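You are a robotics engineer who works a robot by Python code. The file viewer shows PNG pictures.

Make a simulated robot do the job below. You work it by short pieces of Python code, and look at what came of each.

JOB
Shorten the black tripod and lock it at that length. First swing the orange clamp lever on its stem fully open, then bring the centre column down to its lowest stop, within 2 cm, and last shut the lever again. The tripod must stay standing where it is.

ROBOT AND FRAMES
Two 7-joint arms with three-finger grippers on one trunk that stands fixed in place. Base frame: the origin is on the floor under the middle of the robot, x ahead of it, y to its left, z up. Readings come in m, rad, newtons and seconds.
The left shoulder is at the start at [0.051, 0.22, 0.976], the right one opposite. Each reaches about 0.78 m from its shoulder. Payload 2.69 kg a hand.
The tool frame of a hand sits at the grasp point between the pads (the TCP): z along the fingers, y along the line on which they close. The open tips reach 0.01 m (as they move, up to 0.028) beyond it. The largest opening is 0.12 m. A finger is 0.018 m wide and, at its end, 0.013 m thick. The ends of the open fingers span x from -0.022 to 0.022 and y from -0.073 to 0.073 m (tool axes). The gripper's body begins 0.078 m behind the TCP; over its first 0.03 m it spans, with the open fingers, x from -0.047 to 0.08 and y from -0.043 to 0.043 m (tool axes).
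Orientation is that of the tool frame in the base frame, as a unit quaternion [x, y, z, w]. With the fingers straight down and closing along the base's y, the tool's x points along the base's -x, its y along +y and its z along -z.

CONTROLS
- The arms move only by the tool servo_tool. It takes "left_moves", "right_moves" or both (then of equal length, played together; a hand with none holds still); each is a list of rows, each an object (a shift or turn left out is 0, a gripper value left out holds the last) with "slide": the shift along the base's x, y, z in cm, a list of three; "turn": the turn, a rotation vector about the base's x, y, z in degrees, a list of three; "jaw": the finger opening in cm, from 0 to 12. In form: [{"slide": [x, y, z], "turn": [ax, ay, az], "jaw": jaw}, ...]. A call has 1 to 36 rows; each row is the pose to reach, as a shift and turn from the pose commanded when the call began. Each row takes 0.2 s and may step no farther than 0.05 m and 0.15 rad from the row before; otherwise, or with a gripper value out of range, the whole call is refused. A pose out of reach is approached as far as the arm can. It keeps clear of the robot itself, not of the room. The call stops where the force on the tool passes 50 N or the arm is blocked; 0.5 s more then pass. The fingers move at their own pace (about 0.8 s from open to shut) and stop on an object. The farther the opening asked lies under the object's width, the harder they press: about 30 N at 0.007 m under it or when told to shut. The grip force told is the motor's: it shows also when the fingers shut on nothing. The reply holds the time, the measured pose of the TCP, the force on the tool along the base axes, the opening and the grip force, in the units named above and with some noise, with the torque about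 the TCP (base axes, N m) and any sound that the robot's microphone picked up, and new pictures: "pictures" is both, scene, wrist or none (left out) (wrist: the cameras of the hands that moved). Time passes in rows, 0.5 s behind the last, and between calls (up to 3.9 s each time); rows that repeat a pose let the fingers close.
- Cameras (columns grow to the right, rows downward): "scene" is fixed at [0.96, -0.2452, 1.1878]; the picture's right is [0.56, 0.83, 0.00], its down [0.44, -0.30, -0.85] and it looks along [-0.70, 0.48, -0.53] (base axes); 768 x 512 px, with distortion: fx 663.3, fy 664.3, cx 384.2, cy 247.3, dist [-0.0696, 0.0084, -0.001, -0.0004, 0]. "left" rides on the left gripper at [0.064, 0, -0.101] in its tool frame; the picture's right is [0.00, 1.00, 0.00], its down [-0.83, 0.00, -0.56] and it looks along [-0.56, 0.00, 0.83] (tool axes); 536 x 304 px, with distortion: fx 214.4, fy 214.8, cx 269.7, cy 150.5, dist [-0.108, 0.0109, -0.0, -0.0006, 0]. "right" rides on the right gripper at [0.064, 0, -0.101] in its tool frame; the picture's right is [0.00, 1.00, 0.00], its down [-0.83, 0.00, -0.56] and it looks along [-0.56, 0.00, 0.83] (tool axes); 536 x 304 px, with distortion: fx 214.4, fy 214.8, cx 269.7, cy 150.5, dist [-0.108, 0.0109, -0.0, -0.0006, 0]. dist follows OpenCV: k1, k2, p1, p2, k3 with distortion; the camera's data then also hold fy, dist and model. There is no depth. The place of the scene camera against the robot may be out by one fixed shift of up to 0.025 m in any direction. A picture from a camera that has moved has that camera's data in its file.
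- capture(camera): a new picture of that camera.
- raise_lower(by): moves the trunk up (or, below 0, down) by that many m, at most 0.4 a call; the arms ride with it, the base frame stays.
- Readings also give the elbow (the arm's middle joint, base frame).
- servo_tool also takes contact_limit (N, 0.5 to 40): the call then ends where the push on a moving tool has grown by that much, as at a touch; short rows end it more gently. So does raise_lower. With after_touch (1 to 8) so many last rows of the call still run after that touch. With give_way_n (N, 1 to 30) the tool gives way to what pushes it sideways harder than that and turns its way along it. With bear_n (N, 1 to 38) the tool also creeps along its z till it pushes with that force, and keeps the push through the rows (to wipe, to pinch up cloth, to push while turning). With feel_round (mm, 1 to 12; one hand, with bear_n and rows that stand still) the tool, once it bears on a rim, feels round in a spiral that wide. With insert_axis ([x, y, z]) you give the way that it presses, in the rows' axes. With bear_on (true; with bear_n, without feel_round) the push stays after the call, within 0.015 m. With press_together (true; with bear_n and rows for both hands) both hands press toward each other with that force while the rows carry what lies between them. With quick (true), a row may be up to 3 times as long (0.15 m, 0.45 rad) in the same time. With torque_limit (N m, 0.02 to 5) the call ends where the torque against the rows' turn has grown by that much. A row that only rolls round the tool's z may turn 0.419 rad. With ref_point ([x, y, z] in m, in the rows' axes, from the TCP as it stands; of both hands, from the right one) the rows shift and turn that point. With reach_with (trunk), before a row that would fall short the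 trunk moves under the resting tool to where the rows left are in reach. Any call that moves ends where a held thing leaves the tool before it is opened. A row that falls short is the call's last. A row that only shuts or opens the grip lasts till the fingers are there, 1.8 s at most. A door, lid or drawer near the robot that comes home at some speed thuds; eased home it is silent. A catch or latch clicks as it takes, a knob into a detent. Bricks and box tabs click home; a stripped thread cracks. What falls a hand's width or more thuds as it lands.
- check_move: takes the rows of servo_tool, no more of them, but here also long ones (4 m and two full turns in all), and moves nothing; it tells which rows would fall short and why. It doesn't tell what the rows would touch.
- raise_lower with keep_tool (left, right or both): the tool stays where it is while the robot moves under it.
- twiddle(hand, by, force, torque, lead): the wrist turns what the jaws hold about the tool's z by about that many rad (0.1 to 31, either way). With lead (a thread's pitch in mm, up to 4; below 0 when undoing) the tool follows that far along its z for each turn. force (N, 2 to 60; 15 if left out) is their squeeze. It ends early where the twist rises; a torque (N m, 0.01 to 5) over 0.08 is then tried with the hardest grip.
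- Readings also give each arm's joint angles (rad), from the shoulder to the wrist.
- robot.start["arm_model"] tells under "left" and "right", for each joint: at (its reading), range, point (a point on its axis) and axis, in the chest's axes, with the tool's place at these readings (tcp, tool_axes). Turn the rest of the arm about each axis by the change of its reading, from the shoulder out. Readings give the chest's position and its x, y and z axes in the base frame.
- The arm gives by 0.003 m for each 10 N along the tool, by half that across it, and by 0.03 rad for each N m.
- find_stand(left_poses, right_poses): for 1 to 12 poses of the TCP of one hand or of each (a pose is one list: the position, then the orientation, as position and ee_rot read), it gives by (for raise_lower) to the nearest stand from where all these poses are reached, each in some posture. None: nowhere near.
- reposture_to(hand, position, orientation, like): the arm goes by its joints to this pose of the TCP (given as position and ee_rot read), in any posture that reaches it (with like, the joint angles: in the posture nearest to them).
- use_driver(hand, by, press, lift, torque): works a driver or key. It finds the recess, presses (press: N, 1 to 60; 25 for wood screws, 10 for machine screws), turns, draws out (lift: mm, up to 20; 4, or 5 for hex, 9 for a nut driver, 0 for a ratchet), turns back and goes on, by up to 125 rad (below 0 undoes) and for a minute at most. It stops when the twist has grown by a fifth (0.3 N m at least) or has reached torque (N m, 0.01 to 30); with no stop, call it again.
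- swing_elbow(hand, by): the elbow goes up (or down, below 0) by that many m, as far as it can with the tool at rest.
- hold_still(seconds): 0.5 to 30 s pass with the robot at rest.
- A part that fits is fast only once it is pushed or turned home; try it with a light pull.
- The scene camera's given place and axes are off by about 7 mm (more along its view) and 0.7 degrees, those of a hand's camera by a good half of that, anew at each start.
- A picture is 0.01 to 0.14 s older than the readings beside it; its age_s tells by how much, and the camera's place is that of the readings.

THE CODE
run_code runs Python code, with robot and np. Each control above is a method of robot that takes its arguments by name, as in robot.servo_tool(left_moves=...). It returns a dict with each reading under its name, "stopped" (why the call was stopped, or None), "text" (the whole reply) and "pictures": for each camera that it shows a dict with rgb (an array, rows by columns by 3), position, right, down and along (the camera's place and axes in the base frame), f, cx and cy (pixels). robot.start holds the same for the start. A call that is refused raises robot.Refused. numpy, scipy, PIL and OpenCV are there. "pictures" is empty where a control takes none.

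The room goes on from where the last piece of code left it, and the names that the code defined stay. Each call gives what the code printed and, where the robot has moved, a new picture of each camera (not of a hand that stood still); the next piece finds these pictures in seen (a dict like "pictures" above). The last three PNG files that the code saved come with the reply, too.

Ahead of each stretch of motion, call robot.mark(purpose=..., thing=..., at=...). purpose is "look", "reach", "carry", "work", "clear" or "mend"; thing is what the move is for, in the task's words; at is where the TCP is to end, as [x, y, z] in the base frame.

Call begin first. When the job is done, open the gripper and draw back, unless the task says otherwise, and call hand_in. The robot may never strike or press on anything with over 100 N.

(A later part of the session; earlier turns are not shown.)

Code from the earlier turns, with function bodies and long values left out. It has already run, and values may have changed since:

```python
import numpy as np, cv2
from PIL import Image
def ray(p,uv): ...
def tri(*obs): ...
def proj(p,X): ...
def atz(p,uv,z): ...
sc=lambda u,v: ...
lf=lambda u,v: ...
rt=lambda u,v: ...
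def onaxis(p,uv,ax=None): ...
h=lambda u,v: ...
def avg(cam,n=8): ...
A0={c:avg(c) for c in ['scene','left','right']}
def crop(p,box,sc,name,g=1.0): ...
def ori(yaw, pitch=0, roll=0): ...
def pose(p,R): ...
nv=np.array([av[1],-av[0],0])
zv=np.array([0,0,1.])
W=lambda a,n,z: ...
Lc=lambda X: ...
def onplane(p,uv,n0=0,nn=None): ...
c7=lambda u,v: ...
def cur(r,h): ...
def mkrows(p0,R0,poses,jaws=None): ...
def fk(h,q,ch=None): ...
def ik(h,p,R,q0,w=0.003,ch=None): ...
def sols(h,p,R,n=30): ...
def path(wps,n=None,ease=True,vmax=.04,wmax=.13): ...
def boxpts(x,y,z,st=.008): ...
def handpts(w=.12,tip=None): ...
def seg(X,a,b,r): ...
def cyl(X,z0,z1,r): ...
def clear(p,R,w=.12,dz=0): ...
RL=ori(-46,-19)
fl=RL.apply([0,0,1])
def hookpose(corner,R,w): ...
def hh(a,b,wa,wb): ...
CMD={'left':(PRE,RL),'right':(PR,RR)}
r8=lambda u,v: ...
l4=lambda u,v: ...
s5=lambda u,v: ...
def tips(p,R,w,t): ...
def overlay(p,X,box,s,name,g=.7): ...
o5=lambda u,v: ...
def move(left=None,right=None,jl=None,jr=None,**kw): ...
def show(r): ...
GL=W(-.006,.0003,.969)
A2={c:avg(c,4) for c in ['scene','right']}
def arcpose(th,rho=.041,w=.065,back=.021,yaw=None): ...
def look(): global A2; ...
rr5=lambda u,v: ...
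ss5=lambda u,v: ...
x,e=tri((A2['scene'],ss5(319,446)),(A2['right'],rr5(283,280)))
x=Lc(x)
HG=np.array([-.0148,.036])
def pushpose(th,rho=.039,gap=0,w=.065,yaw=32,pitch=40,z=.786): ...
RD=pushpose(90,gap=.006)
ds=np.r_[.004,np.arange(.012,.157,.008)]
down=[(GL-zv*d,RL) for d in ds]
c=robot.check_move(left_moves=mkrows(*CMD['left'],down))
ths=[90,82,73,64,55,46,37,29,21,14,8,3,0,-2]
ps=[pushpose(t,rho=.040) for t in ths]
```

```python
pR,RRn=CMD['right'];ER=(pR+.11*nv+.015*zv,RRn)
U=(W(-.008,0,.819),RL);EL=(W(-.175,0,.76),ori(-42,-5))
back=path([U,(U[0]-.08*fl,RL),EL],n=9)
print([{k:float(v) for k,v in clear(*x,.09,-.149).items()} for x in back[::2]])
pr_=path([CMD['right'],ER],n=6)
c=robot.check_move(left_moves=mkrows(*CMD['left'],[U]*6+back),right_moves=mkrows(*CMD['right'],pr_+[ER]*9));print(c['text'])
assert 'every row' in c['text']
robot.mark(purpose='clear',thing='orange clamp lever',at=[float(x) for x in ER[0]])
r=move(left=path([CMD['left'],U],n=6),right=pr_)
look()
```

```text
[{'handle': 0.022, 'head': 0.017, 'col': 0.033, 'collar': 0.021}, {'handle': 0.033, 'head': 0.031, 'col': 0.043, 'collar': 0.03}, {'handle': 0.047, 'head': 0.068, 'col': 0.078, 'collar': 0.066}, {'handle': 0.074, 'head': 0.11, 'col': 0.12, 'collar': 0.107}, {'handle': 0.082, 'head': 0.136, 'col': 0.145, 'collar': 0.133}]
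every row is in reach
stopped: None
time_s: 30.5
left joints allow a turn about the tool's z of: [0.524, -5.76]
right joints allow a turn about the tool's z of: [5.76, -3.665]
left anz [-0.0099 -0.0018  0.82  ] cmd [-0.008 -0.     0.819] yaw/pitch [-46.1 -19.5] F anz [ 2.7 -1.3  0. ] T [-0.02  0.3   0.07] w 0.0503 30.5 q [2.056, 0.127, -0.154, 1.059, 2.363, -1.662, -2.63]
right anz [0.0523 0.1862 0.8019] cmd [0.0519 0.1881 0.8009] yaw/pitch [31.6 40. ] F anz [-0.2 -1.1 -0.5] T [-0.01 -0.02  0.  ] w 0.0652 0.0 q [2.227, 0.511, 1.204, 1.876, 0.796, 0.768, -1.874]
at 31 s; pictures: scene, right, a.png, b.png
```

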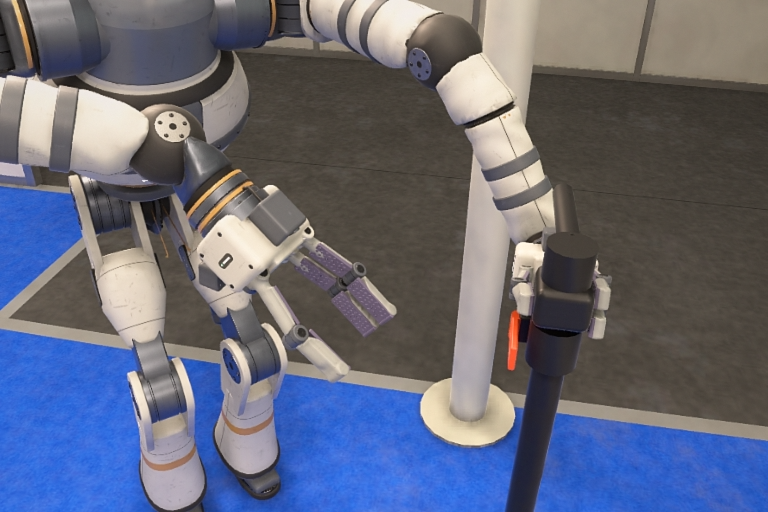

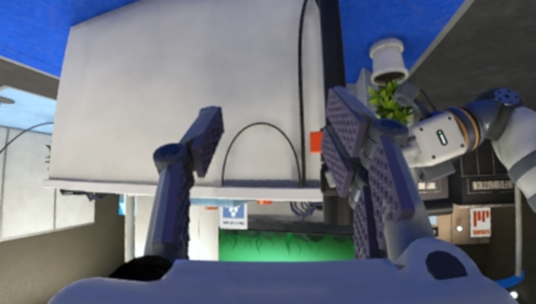

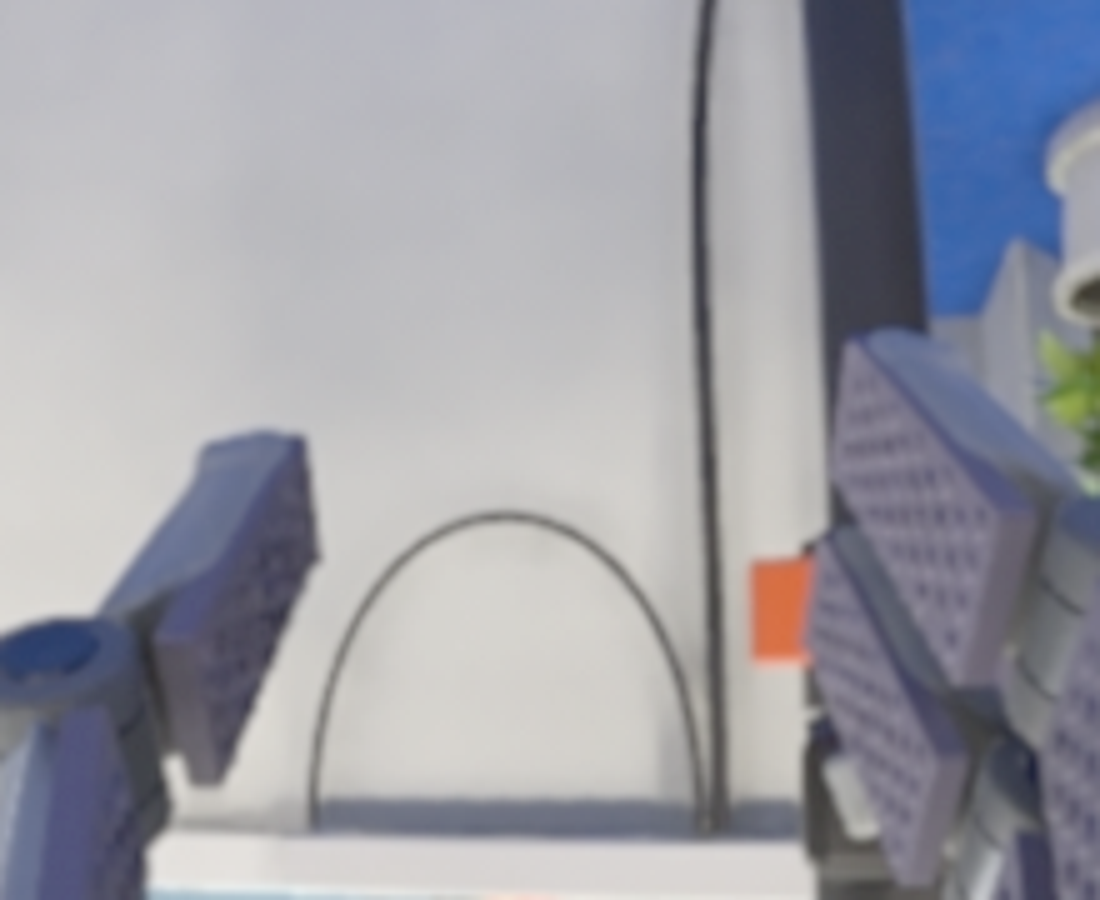

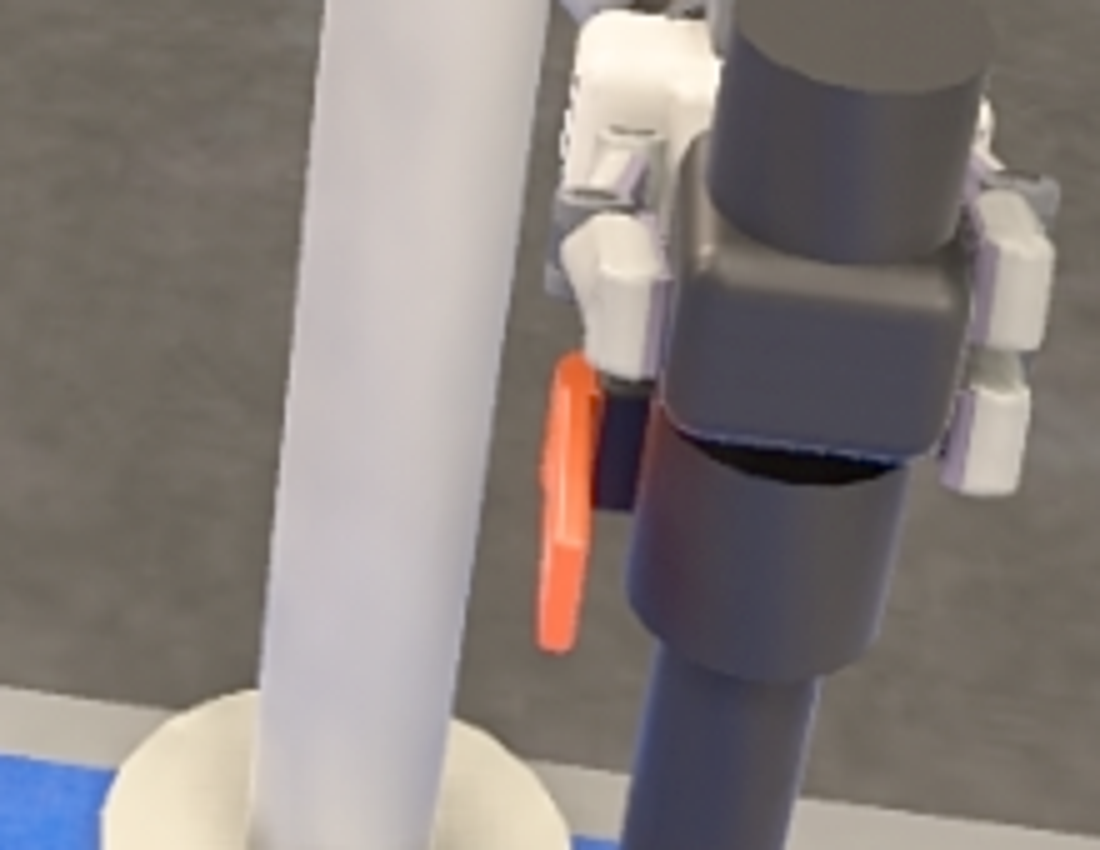

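```python
robot.mark(purpose='clear',thing='head of the centre column',at=[float(x) for x in EL[0]])
r=move(left=[U]+back,jl=[9]*10)
look();A2['left']=avg('left',4)
a=np.hstack([A0['scene']['rgb'][160:420,470:630],A2['scene']['rgb'][160:420,470:630]]);Image.fromarray((255*(a/255.)**.7).astype(np.uint8)).resize((1280,1040),Image.BICUBIC).save('a.png')
crop(A2['left'],(180,20,380,260),4,'c.png',.6)
```

```text
stopped: None
time_s: 33.5
left joints allow a turn about the tool's z of: [0.175, -5.934]
left anz [-0.1775 -0.0008  0.7604] cmd [-0.175 -0.     0.76 ] yaw/pitch [-42.2  -5.1] F anz [-0.3 -0.4  0. ] T [0.01 0.03 0.01] w 0.0898 0.1 q [2.149, 0.316, -0.398, 1.52, 2.143, -1.885, -2.813]
right anz [0.0521 0.1869 0.803 ] cmd [0.0519 0.1881 0.8009] yaw/pitch [31.8 40. ] F anz [ 0.5 -0.1 -0.1] T [-0.01  0.01 -0.02] w 0.0652 0.0 q [2.236, 0.517, 1.206, 1.881, 0.803, 0.77, -1.876]
at 34 s; pictures: scene, left, b.png, a.png, c.png
```

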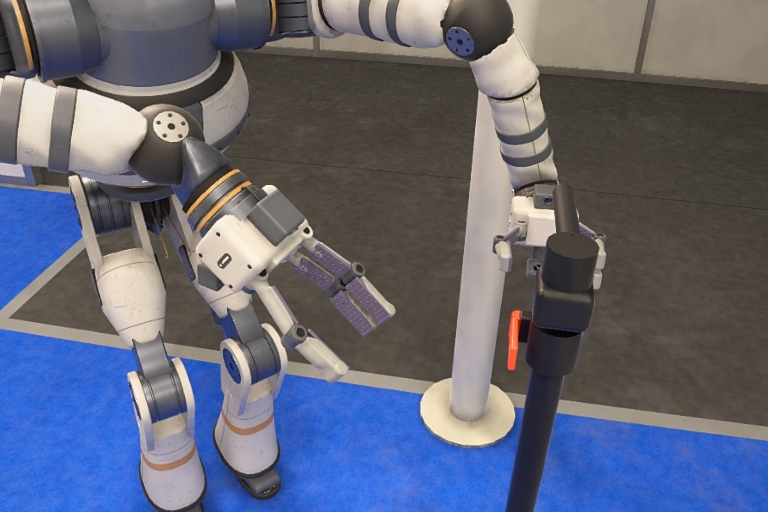

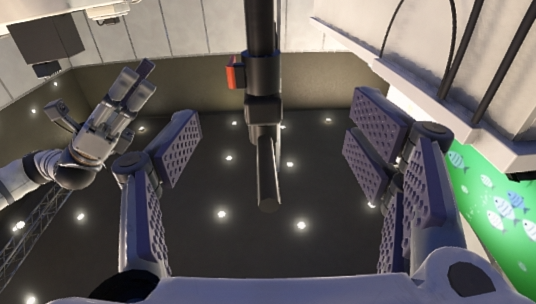

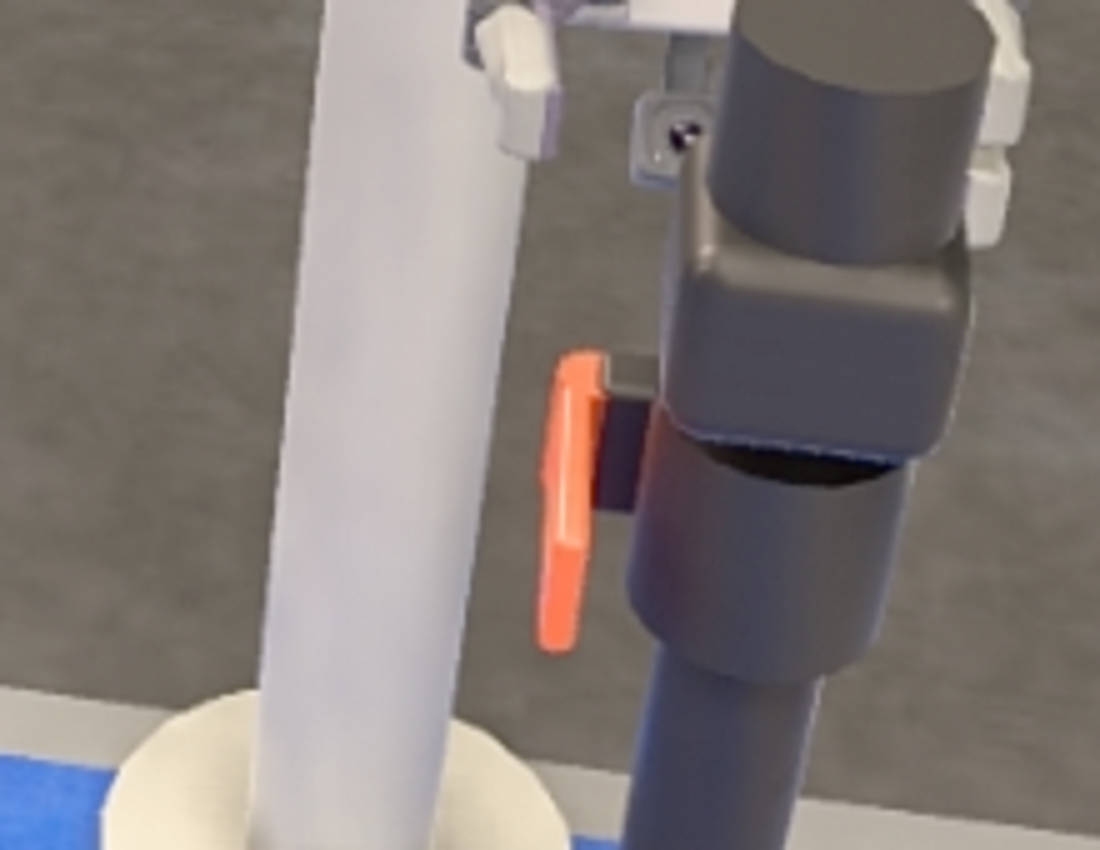

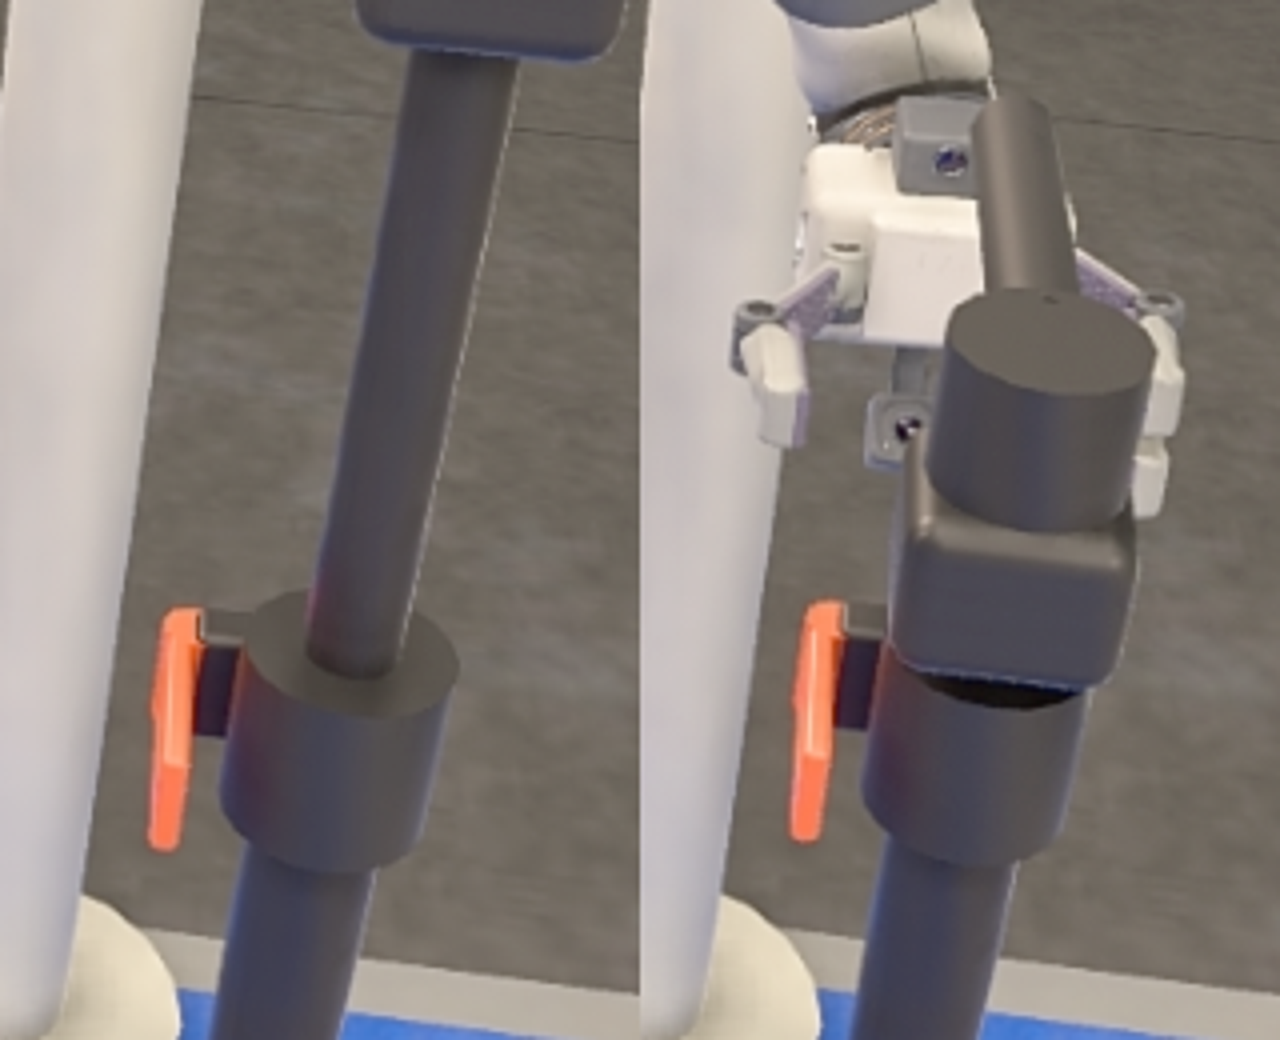

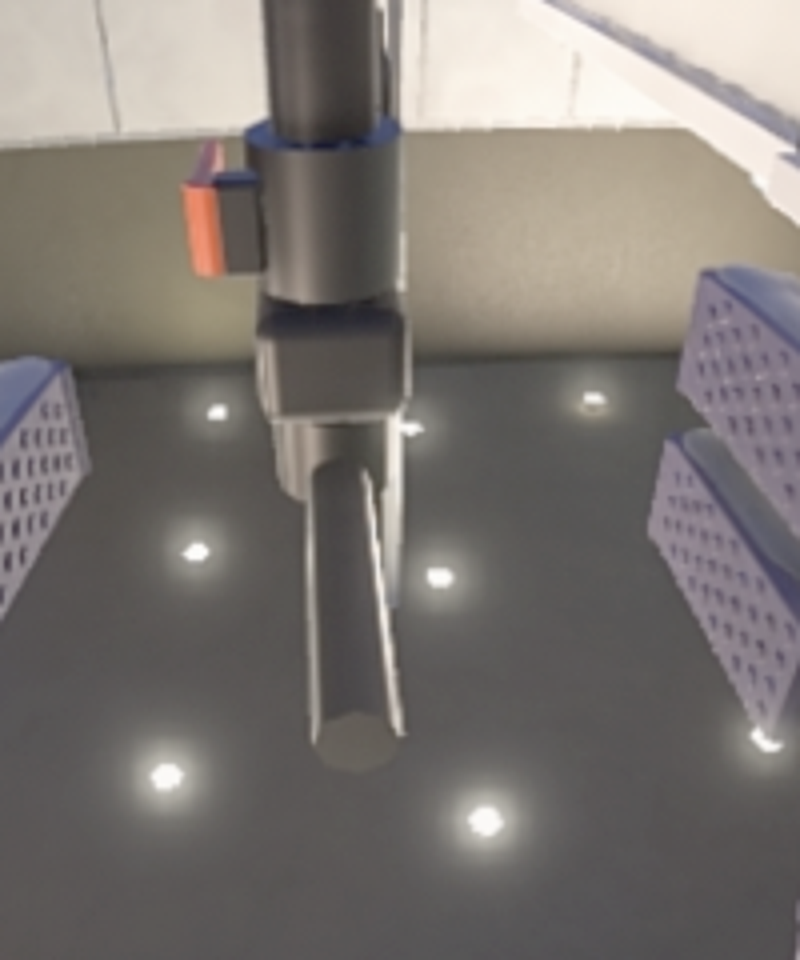

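Request:
hand_in()

```text
Handed in.
```

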